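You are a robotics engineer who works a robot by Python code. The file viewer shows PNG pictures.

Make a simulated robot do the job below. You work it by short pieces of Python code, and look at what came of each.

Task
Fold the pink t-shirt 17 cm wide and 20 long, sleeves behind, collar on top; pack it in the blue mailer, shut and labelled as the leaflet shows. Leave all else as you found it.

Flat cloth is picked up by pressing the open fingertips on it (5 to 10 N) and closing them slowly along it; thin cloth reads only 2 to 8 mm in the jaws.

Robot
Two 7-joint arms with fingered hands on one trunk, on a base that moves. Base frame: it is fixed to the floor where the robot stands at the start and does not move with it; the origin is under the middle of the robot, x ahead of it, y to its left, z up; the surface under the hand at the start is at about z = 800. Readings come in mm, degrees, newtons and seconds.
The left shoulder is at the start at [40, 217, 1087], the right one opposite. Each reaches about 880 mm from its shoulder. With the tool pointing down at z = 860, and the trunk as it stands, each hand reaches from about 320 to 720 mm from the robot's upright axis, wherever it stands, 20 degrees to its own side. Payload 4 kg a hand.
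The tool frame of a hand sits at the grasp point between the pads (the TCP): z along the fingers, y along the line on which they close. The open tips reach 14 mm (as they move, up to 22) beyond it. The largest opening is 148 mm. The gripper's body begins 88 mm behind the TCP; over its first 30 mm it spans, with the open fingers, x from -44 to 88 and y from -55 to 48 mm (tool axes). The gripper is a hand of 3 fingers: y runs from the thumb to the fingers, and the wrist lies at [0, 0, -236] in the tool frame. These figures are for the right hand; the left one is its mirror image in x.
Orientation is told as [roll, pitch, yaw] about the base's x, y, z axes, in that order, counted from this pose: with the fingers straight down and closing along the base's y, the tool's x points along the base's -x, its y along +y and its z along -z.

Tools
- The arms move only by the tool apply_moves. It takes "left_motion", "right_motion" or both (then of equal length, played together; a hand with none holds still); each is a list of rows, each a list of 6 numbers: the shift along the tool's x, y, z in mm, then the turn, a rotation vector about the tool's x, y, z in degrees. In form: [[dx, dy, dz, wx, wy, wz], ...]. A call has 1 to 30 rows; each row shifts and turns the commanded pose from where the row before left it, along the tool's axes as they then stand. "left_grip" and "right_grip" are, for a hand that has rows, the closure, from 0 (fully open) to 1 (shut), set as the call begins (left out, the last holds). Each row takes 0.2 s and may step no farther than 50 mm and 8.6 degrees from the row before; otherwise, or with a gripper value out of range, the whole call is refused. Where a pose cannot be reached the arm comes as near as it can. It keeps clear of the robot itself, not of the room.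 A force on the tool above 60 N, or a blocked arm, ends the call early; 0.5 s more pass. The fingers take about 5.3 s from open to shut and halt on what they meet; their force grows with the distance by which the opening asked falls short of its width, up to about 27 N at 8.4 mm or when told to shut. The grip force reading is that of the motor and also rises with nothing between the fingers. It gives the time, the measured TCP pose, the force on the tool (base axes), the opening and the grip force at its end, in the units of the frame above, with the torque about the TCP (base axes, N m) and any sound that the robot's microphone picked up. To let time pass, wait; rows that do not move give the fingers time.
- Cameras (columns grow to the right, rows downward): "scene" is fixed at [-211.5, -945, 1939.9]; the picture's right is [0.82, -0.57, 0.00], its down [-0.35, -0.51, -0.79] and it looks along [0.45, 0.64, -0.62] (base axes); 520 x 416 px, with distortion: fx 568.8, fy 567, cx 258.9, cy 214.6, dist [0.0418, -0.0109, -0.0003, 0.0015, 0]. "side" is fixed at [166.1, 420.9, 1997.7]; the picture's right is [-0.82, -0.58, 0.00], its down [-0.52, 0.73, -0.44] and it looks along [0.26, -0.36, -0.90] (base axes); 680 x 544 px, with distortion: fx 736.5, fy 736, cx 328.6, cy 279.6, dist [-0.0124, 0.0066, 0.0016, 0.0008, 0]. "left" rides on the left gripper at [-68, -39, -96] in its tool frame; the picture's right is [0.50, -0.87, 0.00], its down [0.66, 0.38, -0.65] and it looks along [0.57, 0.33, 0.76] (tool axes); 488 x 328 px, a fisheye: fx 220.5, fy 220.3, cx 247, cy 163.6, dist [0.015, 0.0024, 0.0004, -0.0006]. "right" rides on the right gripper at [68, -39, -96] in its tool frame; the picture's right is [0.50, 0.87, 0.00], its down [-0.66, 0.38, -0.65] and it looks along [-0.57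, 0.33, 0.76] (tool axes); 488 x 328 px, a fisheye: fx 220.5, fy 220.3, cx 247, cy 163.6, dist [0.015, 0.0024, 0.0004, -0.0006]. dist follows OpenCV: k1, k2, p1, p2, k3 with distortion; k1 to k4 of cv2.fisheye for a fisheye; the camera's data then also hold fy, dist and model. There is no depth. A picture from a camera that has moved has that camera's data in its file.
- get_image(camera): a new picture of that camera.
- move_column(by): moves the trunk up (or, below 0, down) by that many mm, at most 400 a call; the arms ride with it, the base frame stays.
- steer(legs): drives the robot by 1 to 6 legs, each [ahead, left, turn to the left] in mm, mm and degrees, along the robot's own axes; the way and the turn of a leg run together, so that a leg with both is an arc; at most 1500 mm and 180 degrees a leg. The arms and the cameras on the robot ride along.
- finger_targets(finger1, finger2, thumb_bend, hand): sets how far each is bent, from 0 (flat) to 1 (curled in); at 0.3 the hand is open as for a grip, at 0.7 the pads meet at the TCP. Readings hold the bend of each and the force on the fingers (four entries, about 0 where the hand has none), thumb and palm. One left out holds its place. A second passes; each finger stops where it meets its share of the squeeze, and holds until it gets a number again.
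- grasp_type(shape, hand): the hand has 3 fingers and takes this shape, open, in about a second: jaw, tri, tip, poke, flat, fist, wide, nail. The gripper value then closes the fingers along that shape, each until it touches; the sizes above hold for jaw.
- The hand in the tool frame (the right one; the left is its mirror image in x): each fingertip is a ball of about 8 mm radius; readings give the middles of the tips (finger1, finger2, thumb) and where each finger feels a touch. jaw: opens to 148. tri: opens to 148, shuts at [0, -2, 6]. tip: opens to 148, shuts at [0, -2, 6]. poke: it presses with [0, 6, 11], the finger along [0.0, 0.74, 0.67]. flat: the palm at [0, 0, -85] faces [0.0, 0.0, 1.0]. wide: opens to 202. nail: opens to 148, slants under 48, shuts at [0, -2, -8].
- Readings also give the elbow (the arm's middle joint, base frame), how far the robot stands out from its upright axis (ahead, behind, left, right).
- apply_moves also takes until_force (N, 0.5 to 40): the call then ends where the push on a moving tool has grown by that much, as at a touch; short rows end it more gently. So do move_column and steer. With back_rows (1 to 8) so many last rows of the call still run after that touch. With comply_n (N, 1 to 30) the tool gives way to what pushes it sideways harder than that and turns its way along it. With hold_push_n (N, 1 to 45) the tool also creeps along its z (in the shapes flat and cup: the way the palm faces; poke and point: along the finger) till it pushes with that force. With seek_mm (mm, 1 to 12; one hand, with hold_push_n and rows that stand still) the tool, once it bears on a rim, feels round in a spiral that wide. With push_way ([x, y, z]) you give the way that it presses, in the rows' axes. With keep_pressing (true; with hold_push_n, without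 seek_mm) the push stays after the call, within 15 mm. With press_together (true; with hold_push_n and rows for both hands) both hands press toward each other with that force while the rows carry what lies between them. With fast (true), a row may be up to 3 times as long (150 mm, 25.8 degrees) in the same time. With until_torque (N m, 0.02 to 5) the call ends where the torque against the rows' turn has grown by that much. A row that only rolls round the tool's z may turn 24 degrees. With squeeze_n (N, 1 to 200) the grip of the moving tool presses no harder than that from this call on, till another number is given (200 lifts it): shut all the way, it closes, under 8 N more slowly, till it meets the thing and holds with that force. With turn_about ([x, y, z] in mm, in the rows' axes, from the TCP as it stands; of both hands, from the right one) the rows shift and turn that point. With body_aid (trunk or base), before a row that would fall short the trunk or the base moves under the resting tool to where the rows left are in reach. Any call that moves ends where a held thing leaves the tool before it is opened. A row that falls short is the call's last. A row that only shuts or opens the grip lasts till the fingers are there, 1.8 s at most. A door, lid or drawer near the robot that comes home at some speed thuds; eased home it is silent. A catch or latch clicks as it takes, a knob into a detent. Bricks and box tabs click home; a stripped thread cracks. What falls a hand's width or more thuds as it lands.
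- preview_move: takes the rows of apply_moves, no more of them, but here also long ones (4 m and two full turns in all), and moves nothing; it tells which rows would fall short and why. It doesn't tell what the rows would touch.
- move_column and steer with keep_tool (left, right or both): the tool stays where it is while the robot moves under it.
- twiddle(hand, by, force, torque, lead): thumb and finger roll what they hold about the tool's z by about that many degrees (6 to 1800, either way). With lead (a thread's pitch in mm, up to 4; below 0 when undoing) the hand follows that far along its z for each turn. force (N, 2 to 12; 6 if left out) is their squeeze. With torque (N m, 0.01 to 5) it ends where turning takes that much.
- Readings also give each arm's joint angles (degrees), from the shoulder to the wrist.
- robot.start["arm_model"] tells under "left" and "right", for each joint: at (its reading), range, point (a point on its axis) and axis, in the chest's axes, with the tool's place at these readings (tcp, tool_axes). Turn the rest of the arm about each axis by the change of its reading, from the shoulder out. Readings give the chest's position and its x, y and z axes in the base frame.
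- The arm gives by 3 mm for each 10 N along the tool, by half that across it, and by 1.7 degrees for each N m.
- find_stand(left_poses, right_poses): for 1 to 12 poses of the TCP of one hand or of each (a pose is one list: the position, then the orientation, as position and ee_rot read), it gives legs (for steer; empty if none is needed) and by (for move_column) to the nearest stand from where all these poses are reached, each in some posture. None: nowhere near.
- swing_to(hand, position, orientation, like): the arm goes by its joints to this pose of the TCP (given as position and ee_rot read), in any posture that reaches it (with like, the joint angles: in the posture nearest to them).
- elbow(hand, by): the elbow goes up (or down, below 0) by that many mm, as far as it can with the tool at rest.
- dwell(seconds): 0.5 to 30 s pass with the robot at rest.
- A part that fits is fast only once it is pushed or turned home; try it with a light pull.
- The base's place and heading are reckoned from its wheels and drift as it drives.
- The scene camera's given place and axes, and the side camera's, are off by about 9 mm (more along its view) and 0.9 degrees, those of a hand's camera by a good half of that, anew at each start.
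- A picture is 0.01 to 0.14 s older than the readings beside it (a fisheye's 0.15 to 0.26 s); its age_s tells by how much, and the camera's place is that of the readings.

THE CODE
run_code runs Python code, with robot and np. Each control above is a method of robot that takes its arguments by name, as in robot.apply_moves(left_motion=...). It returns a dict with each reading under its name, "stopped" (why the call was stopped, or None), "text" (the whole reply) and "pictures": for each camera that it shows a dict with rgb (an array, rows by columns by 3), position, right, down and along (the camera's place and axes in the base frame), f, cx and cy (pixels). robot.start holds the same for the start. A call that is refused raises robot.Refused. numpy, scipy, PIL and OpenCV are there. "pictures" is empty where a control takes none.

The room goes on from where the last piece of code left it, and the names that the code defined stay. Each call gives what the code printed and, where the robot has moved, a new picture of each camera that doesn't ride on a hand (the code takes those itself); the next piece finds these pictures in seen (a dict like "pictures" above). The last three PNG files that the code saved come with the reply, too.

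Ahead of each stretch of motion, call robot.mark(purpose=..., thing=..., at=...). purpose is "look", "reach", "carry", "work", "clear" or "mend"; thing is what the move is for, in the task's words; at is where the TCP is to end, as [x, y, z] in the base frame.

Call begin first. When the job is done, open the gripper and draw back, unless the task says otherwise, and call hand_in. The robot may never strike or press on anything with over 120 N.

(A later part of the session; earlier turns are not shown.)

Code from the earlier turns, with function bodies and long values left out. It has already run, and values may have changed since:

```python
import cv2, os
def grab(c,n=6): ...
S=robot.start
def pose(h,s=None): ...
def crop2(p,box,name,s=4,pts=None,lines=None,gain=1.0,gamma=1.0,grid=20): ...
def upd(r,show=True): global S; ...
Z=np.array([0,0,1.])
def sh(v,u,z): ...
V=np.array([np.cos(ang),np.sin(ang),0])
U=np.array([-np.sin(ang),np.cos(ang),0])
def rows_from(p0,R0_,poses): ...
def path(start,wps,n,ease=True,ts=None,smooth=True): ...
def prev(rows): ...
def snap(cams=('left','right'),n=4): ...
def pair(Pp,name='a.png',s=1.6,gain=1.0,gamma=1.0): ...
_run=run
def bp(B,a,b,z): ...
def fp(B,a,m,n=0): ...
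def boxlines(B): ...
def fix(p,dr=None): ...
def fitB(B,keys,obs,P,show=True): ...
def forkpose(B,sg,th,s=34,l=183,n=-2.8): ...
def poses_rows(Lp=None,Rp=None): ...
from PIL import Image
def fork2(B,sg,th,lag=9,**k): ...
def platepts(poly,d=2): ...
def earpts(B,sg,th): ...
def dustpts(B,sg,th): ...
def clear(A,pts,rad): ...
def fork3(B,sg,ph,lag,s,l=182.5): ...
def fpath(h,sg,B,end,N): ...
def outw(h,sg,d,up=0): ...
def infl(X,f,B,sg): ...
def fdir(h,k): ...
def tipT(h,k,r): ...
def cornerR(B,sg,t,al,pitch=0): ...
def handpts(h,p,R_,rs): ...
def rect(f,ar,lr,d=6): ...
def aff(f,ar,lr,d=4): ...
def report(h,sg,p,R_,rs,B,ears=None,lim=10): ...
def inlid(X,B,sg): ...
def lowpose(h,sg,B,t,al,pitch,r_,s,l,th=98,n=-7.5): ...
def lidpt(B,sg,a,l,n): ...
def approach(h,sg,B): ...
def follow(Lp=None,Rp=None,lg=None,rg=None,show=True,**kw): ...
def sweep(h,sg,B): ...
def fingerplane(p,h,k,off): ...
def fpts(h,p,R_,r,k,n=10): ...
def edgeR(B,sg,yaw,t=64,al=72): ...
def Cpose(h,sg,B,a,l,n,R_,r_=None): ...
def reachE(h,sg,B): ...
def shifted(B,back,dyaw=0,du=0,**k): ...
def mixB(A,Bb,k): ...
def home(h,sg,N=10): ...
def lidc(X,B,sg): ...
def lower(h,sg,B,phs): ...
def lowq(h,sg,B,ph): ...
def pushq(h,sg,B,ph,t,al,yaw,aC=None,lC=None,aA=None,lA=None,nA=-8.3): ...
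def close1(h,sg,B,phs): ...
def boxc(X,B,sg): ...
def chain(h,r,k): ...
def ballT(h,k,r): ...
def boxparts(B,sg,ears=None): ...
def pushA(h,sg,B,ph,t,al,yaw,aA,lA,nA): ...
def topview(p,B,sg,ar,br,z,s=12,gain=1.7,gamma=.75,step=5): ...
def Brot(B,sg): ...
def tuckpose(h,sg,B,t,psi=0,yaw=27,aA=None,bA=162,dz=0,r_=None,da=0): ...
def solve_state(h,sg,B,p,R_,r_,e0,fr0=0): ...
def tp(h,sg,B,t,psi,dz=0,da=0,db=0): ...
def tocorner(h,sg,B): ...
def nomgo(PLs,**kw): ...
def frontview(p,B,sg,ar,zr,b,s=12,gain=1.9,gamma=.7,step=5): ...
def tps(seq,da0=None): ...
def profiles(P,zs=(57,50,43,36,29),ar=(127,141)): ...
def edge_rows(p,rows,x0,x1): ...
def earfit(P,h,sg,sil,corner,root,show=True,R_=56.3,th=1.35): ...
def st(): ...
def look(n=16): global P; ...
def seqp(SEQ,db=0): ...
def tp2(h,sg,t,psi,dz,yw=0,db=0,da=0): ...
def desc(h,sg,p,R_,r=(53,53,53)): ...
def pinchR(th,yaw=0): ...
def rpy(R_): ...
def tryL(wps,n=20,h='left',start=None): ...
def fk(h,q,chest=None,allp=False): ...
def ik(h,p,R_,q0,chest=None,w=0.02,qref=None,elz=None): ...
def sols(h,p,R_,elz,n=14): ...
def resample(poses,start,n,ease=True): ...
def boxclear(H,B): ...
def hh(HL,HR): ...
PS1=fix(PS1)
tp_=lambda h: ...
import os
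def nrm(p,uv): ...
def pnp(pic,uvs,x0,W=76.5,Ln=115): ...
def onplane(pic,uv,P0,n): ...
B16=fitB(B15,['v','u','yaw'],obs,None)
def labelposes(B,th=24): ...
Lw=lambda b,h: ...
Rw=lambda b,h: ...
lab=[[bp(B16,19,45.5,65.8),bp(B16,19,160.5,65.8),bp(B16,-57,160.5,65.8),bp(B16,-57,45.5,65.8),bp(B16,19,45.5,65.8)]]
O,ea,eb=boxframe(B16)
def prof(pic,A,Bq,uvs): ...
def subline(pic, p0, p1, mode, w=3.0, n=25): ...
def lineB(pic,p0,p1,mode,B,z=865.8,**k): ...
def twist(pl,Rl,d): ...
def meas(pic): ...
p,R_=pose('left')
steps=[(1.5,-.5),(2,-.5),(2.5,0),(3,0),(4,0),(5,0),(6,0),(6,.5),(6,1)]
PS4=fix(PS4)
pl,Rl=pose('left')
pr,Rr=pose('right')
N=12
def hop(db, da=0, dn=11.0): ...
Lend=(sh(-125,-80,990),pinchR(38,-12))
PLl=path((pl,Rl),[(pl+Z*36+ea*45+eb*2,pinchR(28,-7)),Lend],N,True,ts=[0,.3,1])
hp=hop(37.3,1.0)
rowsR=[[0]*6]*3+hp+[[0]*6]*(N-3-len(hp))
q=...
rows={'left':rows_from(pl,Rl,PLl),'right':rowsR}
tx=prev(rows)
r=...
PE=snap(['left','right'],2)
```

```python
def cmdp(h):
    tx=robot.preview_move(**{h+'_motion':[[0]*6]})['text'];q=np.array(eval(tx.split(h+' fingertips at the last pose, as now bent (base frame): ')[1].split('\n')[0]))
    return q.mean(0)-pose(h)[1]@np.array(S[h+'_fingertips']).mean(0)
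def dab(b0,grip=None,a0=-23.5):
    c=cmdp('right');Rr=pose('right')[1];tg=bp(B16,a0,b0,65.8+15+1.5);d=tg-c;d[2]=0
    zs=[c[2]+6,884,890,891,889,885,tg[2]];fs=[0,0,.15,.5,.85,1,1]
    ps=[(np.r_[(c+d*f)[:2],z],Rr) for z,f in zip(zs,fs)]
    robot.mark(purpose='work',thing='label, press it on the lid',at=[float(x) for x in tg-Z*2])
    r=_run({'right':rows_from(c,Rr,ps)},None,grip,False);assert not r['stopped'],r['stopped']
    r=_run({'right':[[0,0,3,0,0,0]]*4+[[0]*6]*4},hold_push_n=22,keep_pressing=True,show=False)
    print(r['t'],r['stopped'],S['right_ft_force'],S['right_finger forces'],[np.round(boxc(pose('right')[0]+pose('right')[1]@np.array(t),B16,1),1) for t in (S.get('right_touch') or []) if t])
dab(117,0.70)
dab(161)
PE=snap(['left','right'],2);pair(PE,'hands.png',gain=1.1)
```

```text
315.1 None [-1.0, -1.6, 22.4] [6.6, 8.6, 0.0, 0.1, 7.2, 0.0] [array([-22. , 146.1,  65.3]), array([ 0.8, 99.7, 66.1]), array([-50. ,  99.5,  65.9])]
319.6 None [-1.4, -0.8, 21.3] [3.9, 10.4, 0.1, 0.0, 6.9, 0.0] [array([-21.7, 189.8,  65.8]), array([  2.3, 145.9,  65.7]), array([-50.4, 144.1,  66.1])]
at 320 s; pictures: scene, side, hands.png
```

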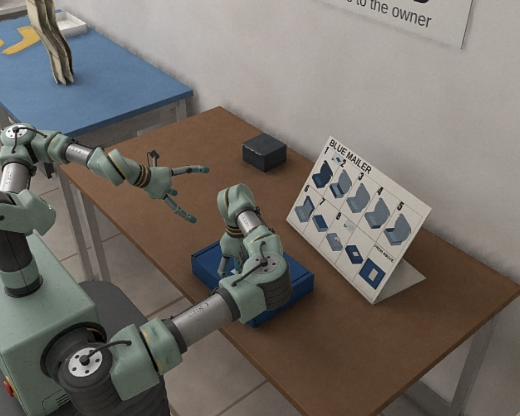

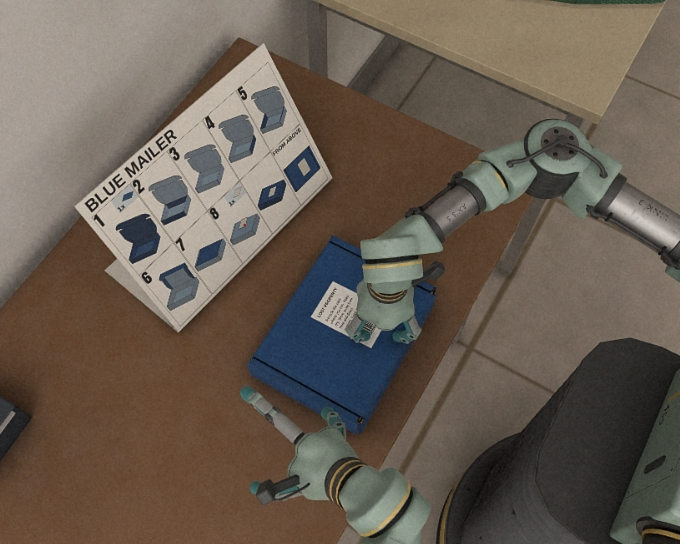

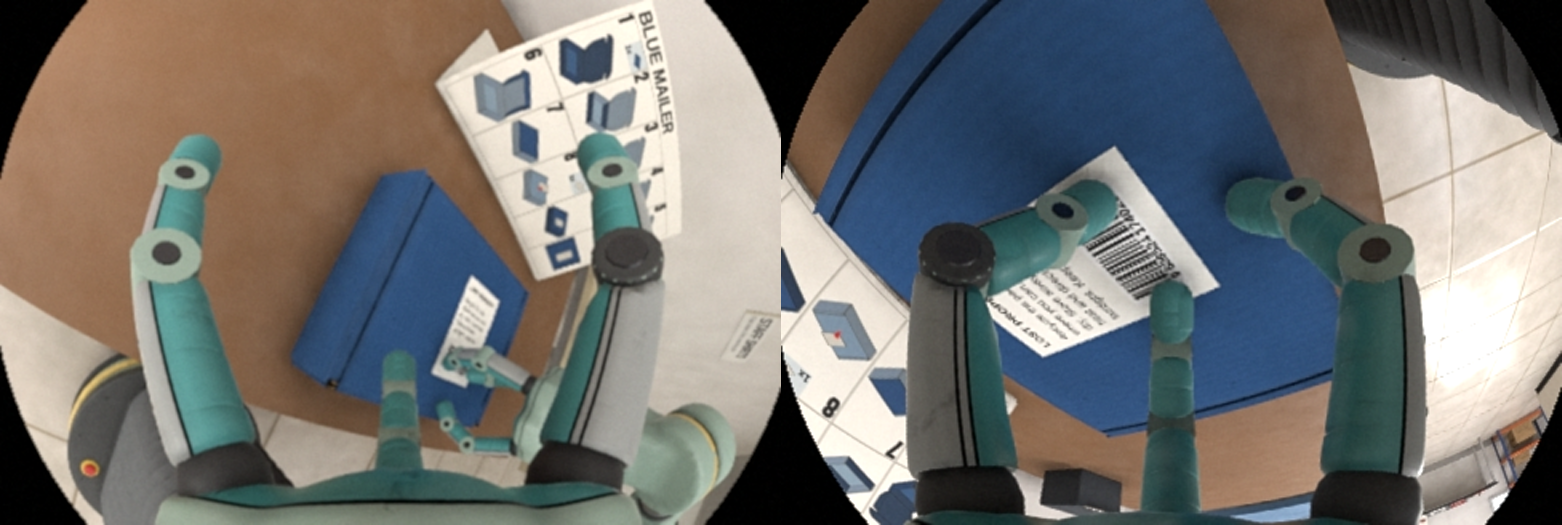

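```python
dab(78)
c=cmdp('right');Rr=pose('right')[1]
end=sh(-190,-560,1010)
ps=path((c,Rr),[(c+Z*45,Rr),(c+Z*95-U*60-V*35,Rr),(end,Rr)],12,True)
rows={'right':rows_from(c,Rr,ps)};tx=prev(rows);print(tx);assert 'every row' in tx
robot.mark(purpose='clear',thing='blue mailer, shut and labelled',at=[float(x) for x in end])
r=_run({'right':rows['right'][:2]},show=False)
r=_run({'right':rows['right'][2:]},None,0.0)
st()
PF=snap(['left','right'],8);pair(PF,'hands.png',gain=1.1)
PS5=grab('side',12);PS5['cam']='side';PS5=fix(PS5)
PC5=grab('scene',12);PC5['cam']='scene';PC5=fix(PC5)
crop2(PS5,(235,225,445,445),'b.png',5,gain=1.4,gamma=.7,grid=20)
crop2(PC5,(180,210,330,335),'c.png',7,gain=1.4,gamma=.7,grid=20)
```

```text
323.6 None [0.1, -1.7, 23.0] [8.1, 11.0, 0.1, 0.1, 4.2, 0.0] [array([-20.6, 106.2,  66.3]), array([ 2.8, 62.4, 66.7]), array([-49.5,  60. ,  65.8])]
every row is in reach
right fingertips at the last pose, as now bent (base frame): [[310.0, -243.0, 1007.0], [354.0, -213.0, 1006.0], [358.0, -265.0, 1007.0]]
t 327.1 stopped None base [-159.4, -44.7, 4.1] chest z 1084.2
  left [370.8, 241.7, 989.3] [-51.9, 0.2, 82.0] F [-1.1, -1.7, 2.6] gap 147.6 gf 0.0 elb [23.0, 497.0, 1148.0] q [111.8, 63.1, -105.9, 130.1, 71.8, -69.8, -92.4]
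  right [340.6, -240.3, 1013.0] [-0.1, 0.5, 34.4] F [0.2, 0.2, -0.1] gap 146.9 gf 0.0 elb [174.0, -463.0, 1212.0] q [116.8, 42.0, -99.4, 98.1, -109.4, 118.6, 75.1]
  * right joints allow a turn about the tool's z of [120.0, -250.0]
left [0.3, 0.3, 0.3] [[-70.8, 40.8, 6.4], [71.1, 40.7, 6.4], [0.4, -82.4, 5.6]] [0.1, 0.0, 0.1, 0.0, 0.1, 0.1] 147.6 0.0 [370.8, 241.7, 989.3] [-51.9, 0.2, 82.0] [-1.1, -1.7, 2.6]
right [0.3, 0.3, 0.3] [[70.7, 41.5, 5.8], [-71.1, 40.8, 6.3], [-0.6, -81.9, 5.7]] [0.1, 0.0, 0.0, 0.0, 0.1, 0.1] 146.9 0.0 [340.6, -240.3, 1013.0] [-0.1, 0.5, 34.4] [0.2, 0.2, -0.1]
at 327 s; pictures: scene, side, hands.png, b.png, c.png
```

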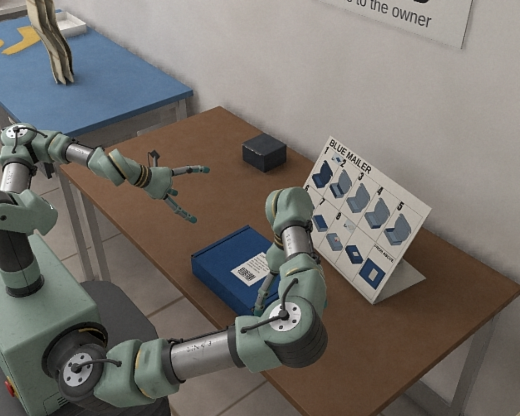

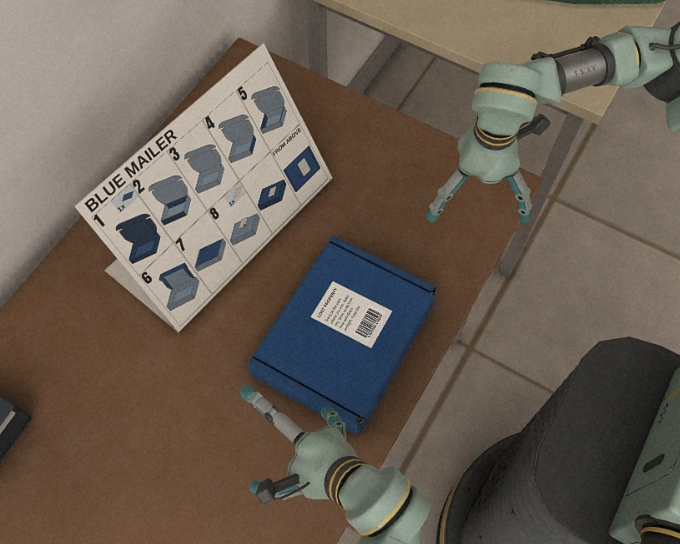

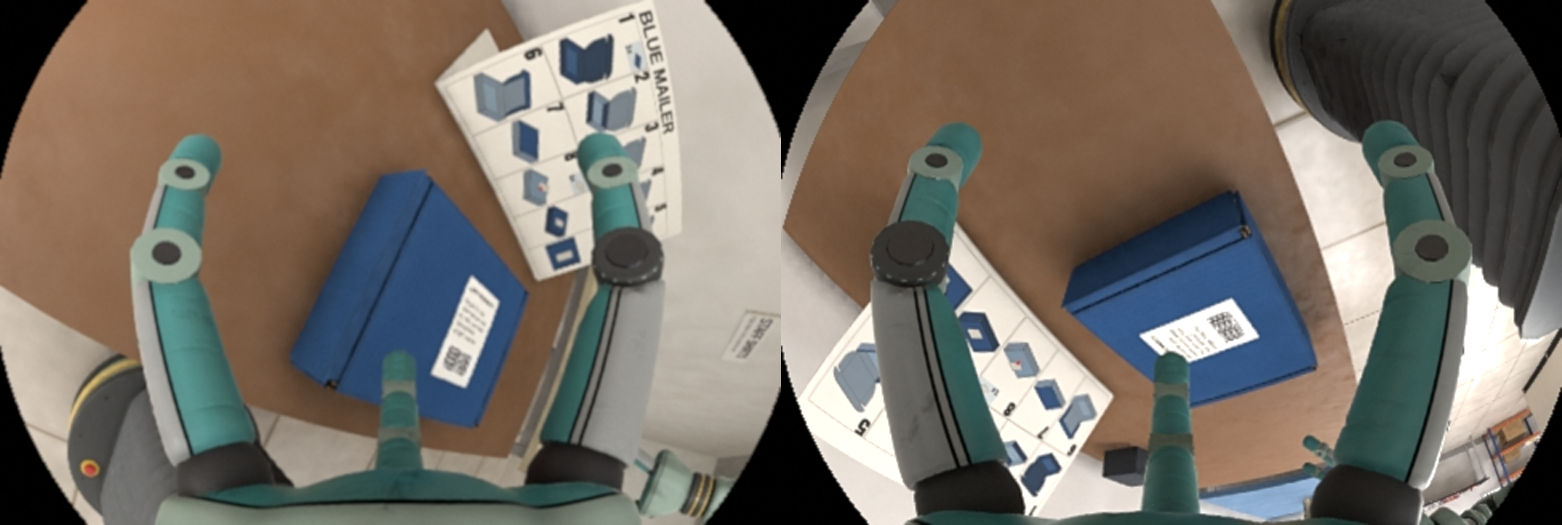

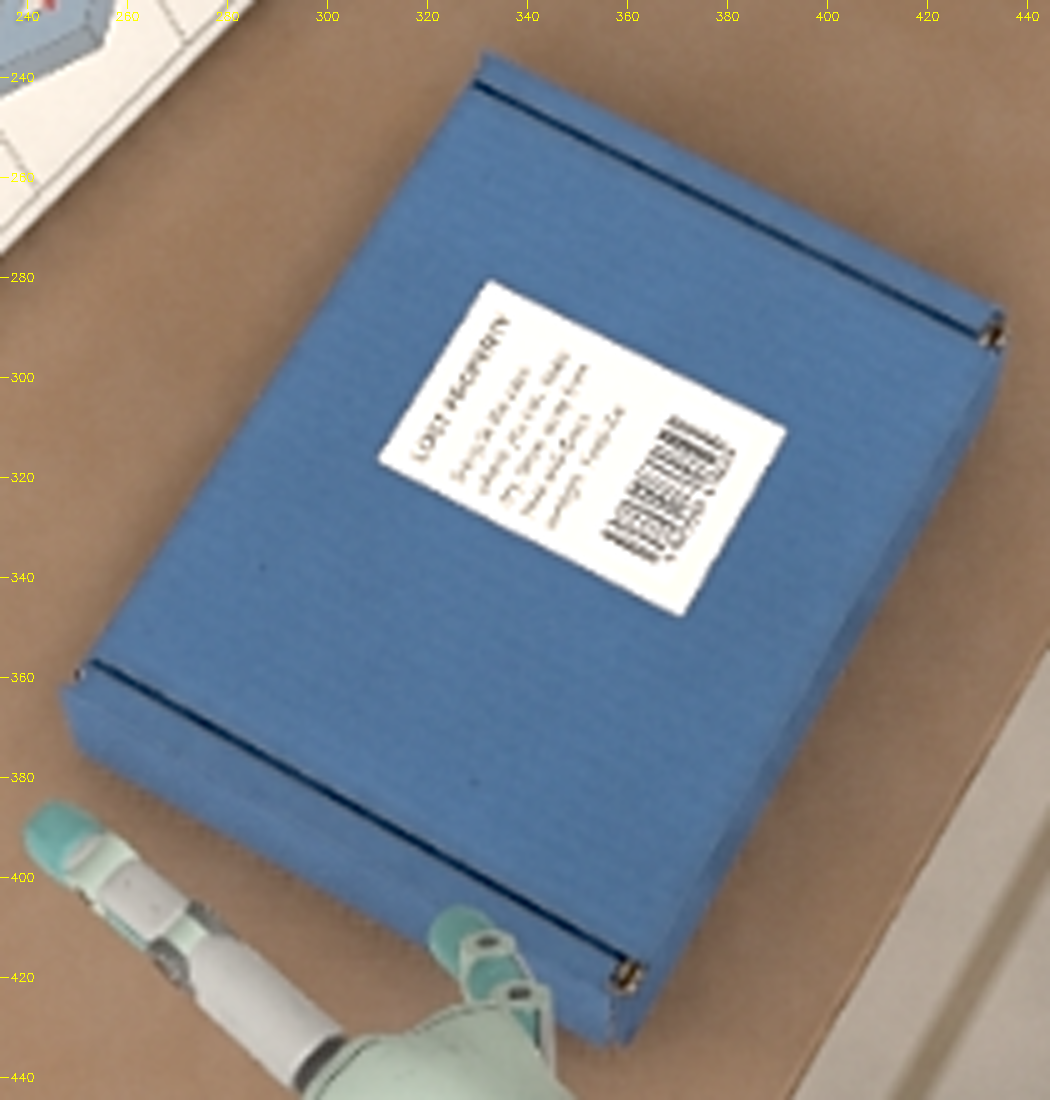

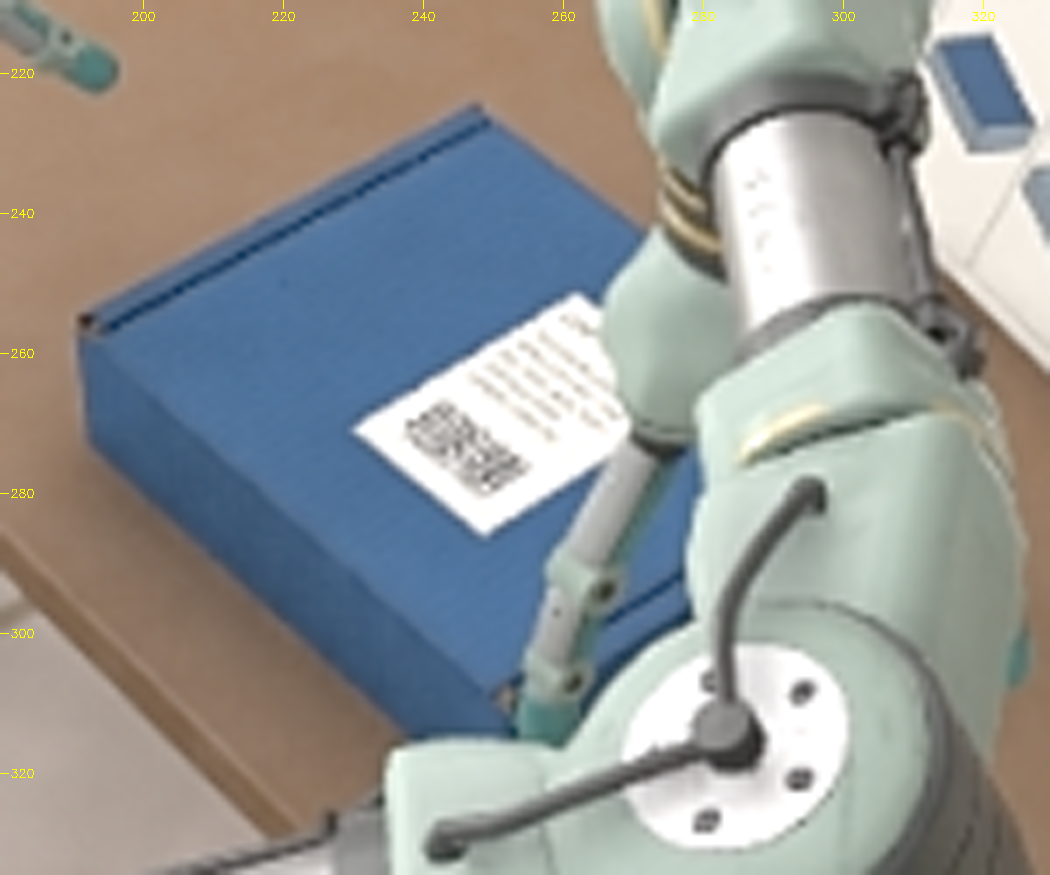

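```python
def cc(pic,box,s=14,**k):
    crop2(pic,box,'t.png',s,gain=2.2,gamma=.7,grid=10);return np.array(Image.open('t.png'))
Image.fromarray(np.hstack([cc(q,(345,405,380,442)) for q in(PS1,PS5)])).save('a.png')
r=upd(robot.dwell(seconds=10),False)
PS6=grab('side',12);PS6['cam']='side';PS6=fix(PS6)
PG=snap(['left','right'],10)
Image.fromarray(np.hstack([cc(q,(345,405,380,442)) for q in(PS1,PS5,PS6)])).save('a.png')
Image.fromarray(np.hstack([cc(q['right'],(268,112,308,158),13) for q in(PF,PG)]+[cc(PG['left'],(176,205,222,251),13)])).save('b.png')
os.remove('t.png')
```

```text
at 337 s; pictures: scene, side, a.png, b.png
```

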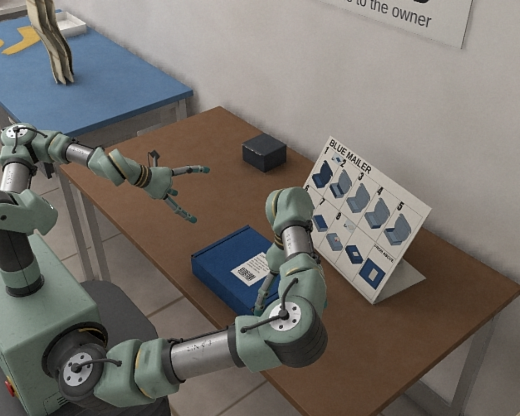

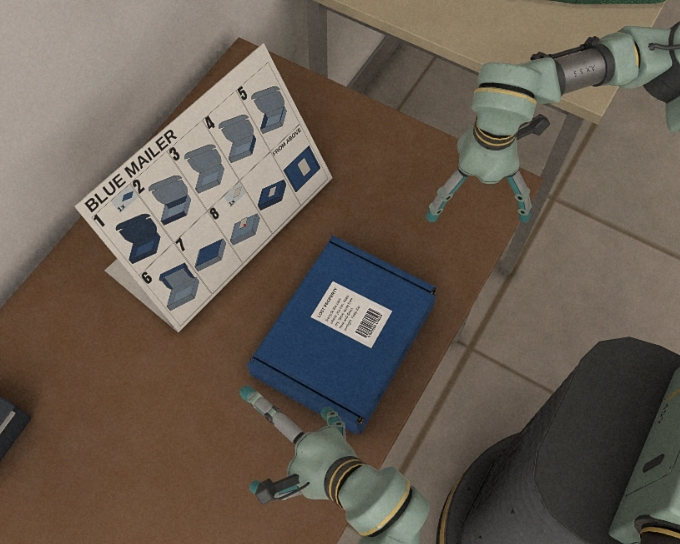

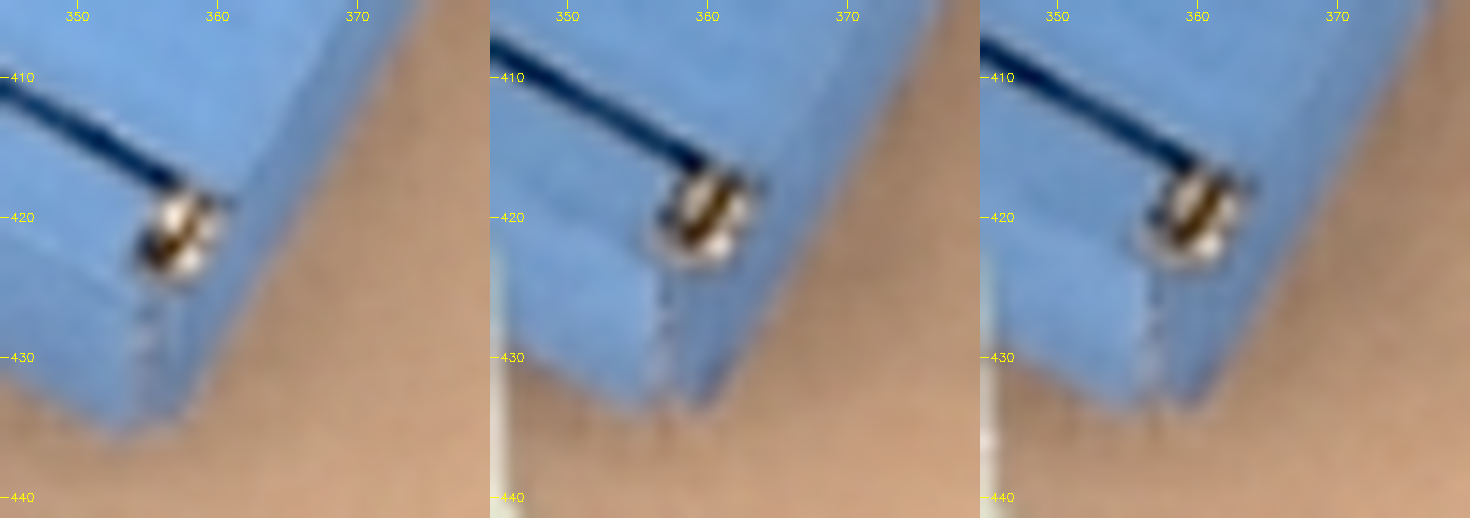

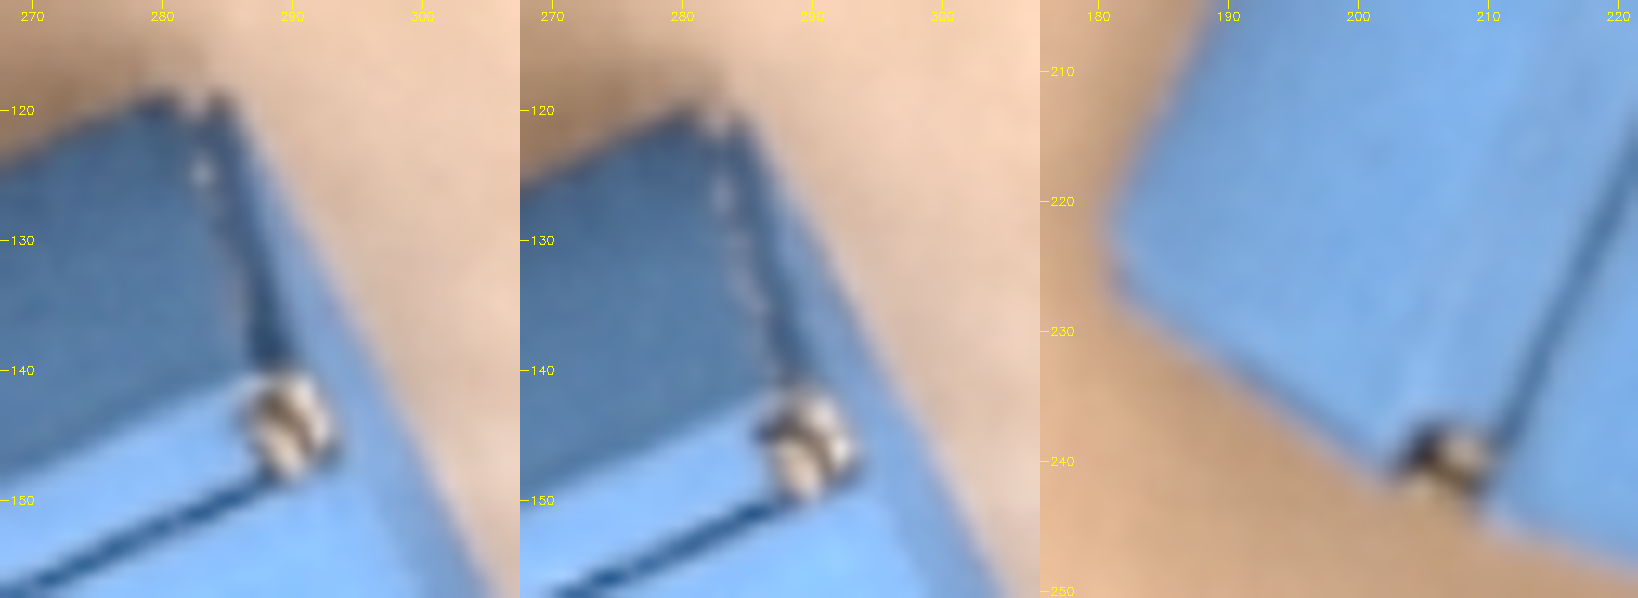

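```python
for nm,a,b,m in(('gapL',(258,359),(345,409),'dark'),('gapR',(335,244),(425,289),'dark'),('back',(258,348),(320,255),'blue'),('far',(312,312.7),(330.7,283.3),'edge'),('near',(373,344),(390,314),'edge'),('left',(314,318.3),(367,345.6),'edge'),('right',(336,281.8),(388,308.6),'edge')):
    print(nm,lineB(PS6,a,b,m,B16,w=2.5))
s0=robot.start['pictures']
PC6=grab('scene',6)
A=np.hstack([s0['side']['rgb'],PS6['rgb']]);Bm=np.hstack([cv2.resize(s0['scene']['rgb'],(680,544)),cv2.resize(PC6['rgb'],(680,544))])
Image.fromarray(np.clip(np.vstack([A,Bm])*1.25,0,255).astype(np.uint8)).save('a.png')
```

```text
gapL (array([121.9,  97.7]), np.float64(0.4), np.float64(0.05))
gapR (array([-127.7,  104.3]), np.float64(0.49), np.float64(0.05))
back (array([7.4, 2.9]), np.float64(0.38), np.float64(0.05))
far (array([-24.7,  48.3]), np.float64(1.38), np.float64(0.08))
near (array([-26.6, 162.9]), np.float64(1.29), np.float64(0.11))
left (array([ 13.1, 106.9]), np.float64(1.29), np.float64(0.09))
right (array([-63.6, 104.7]), np.float64(1.29), np.float64(0.06))
at 337 s; pictures: a.png
```

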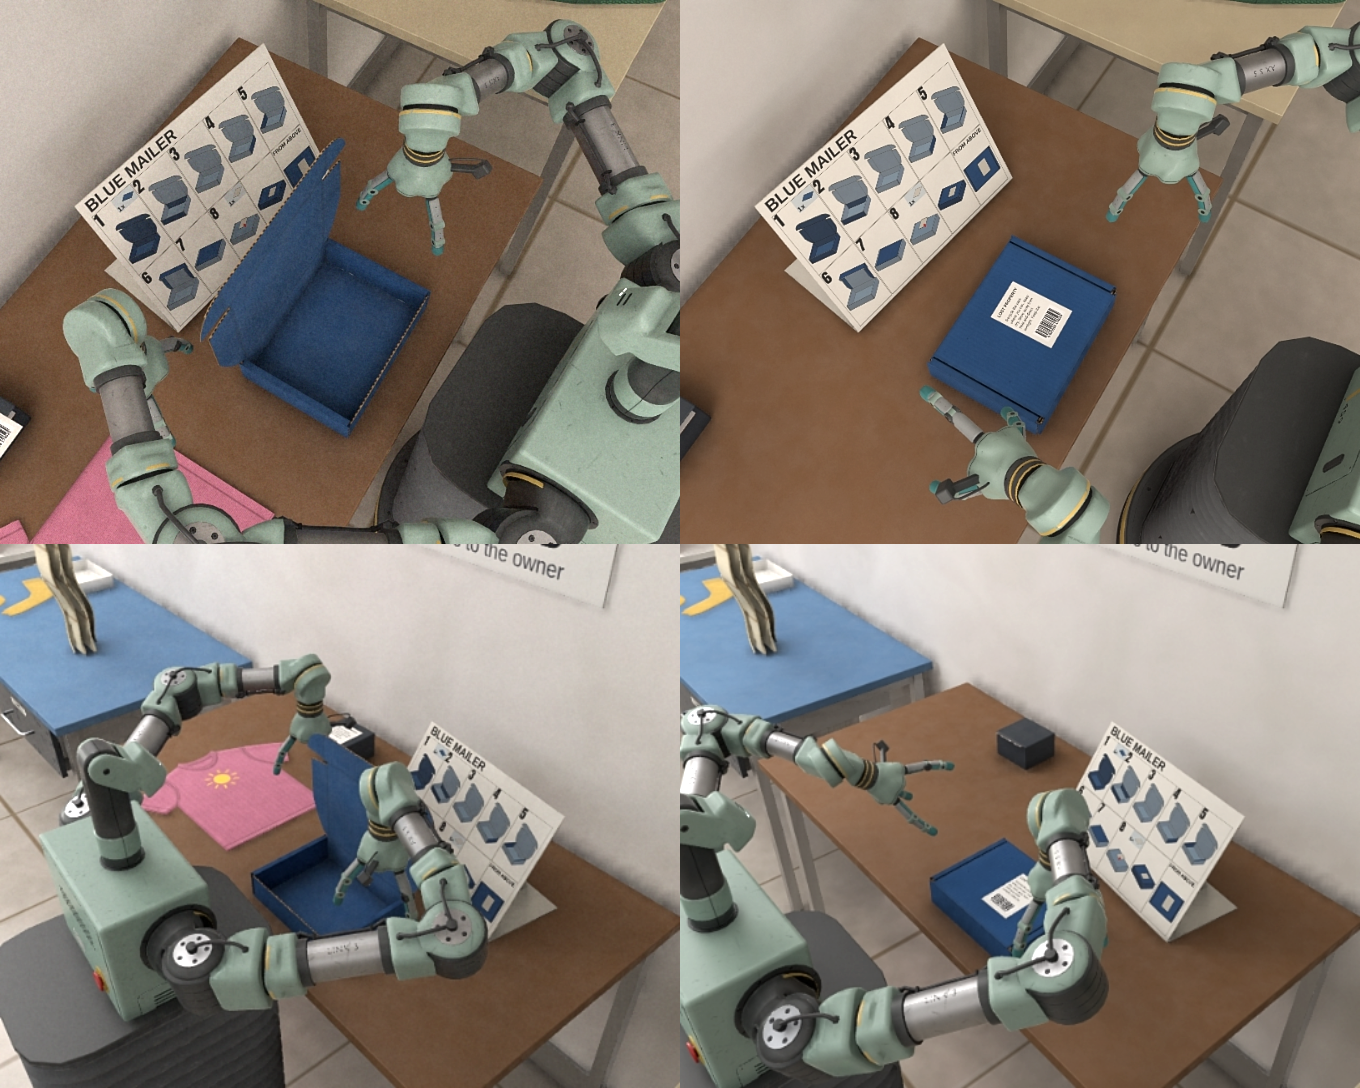

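Request:
hand_in()

```text
Handed in.
```

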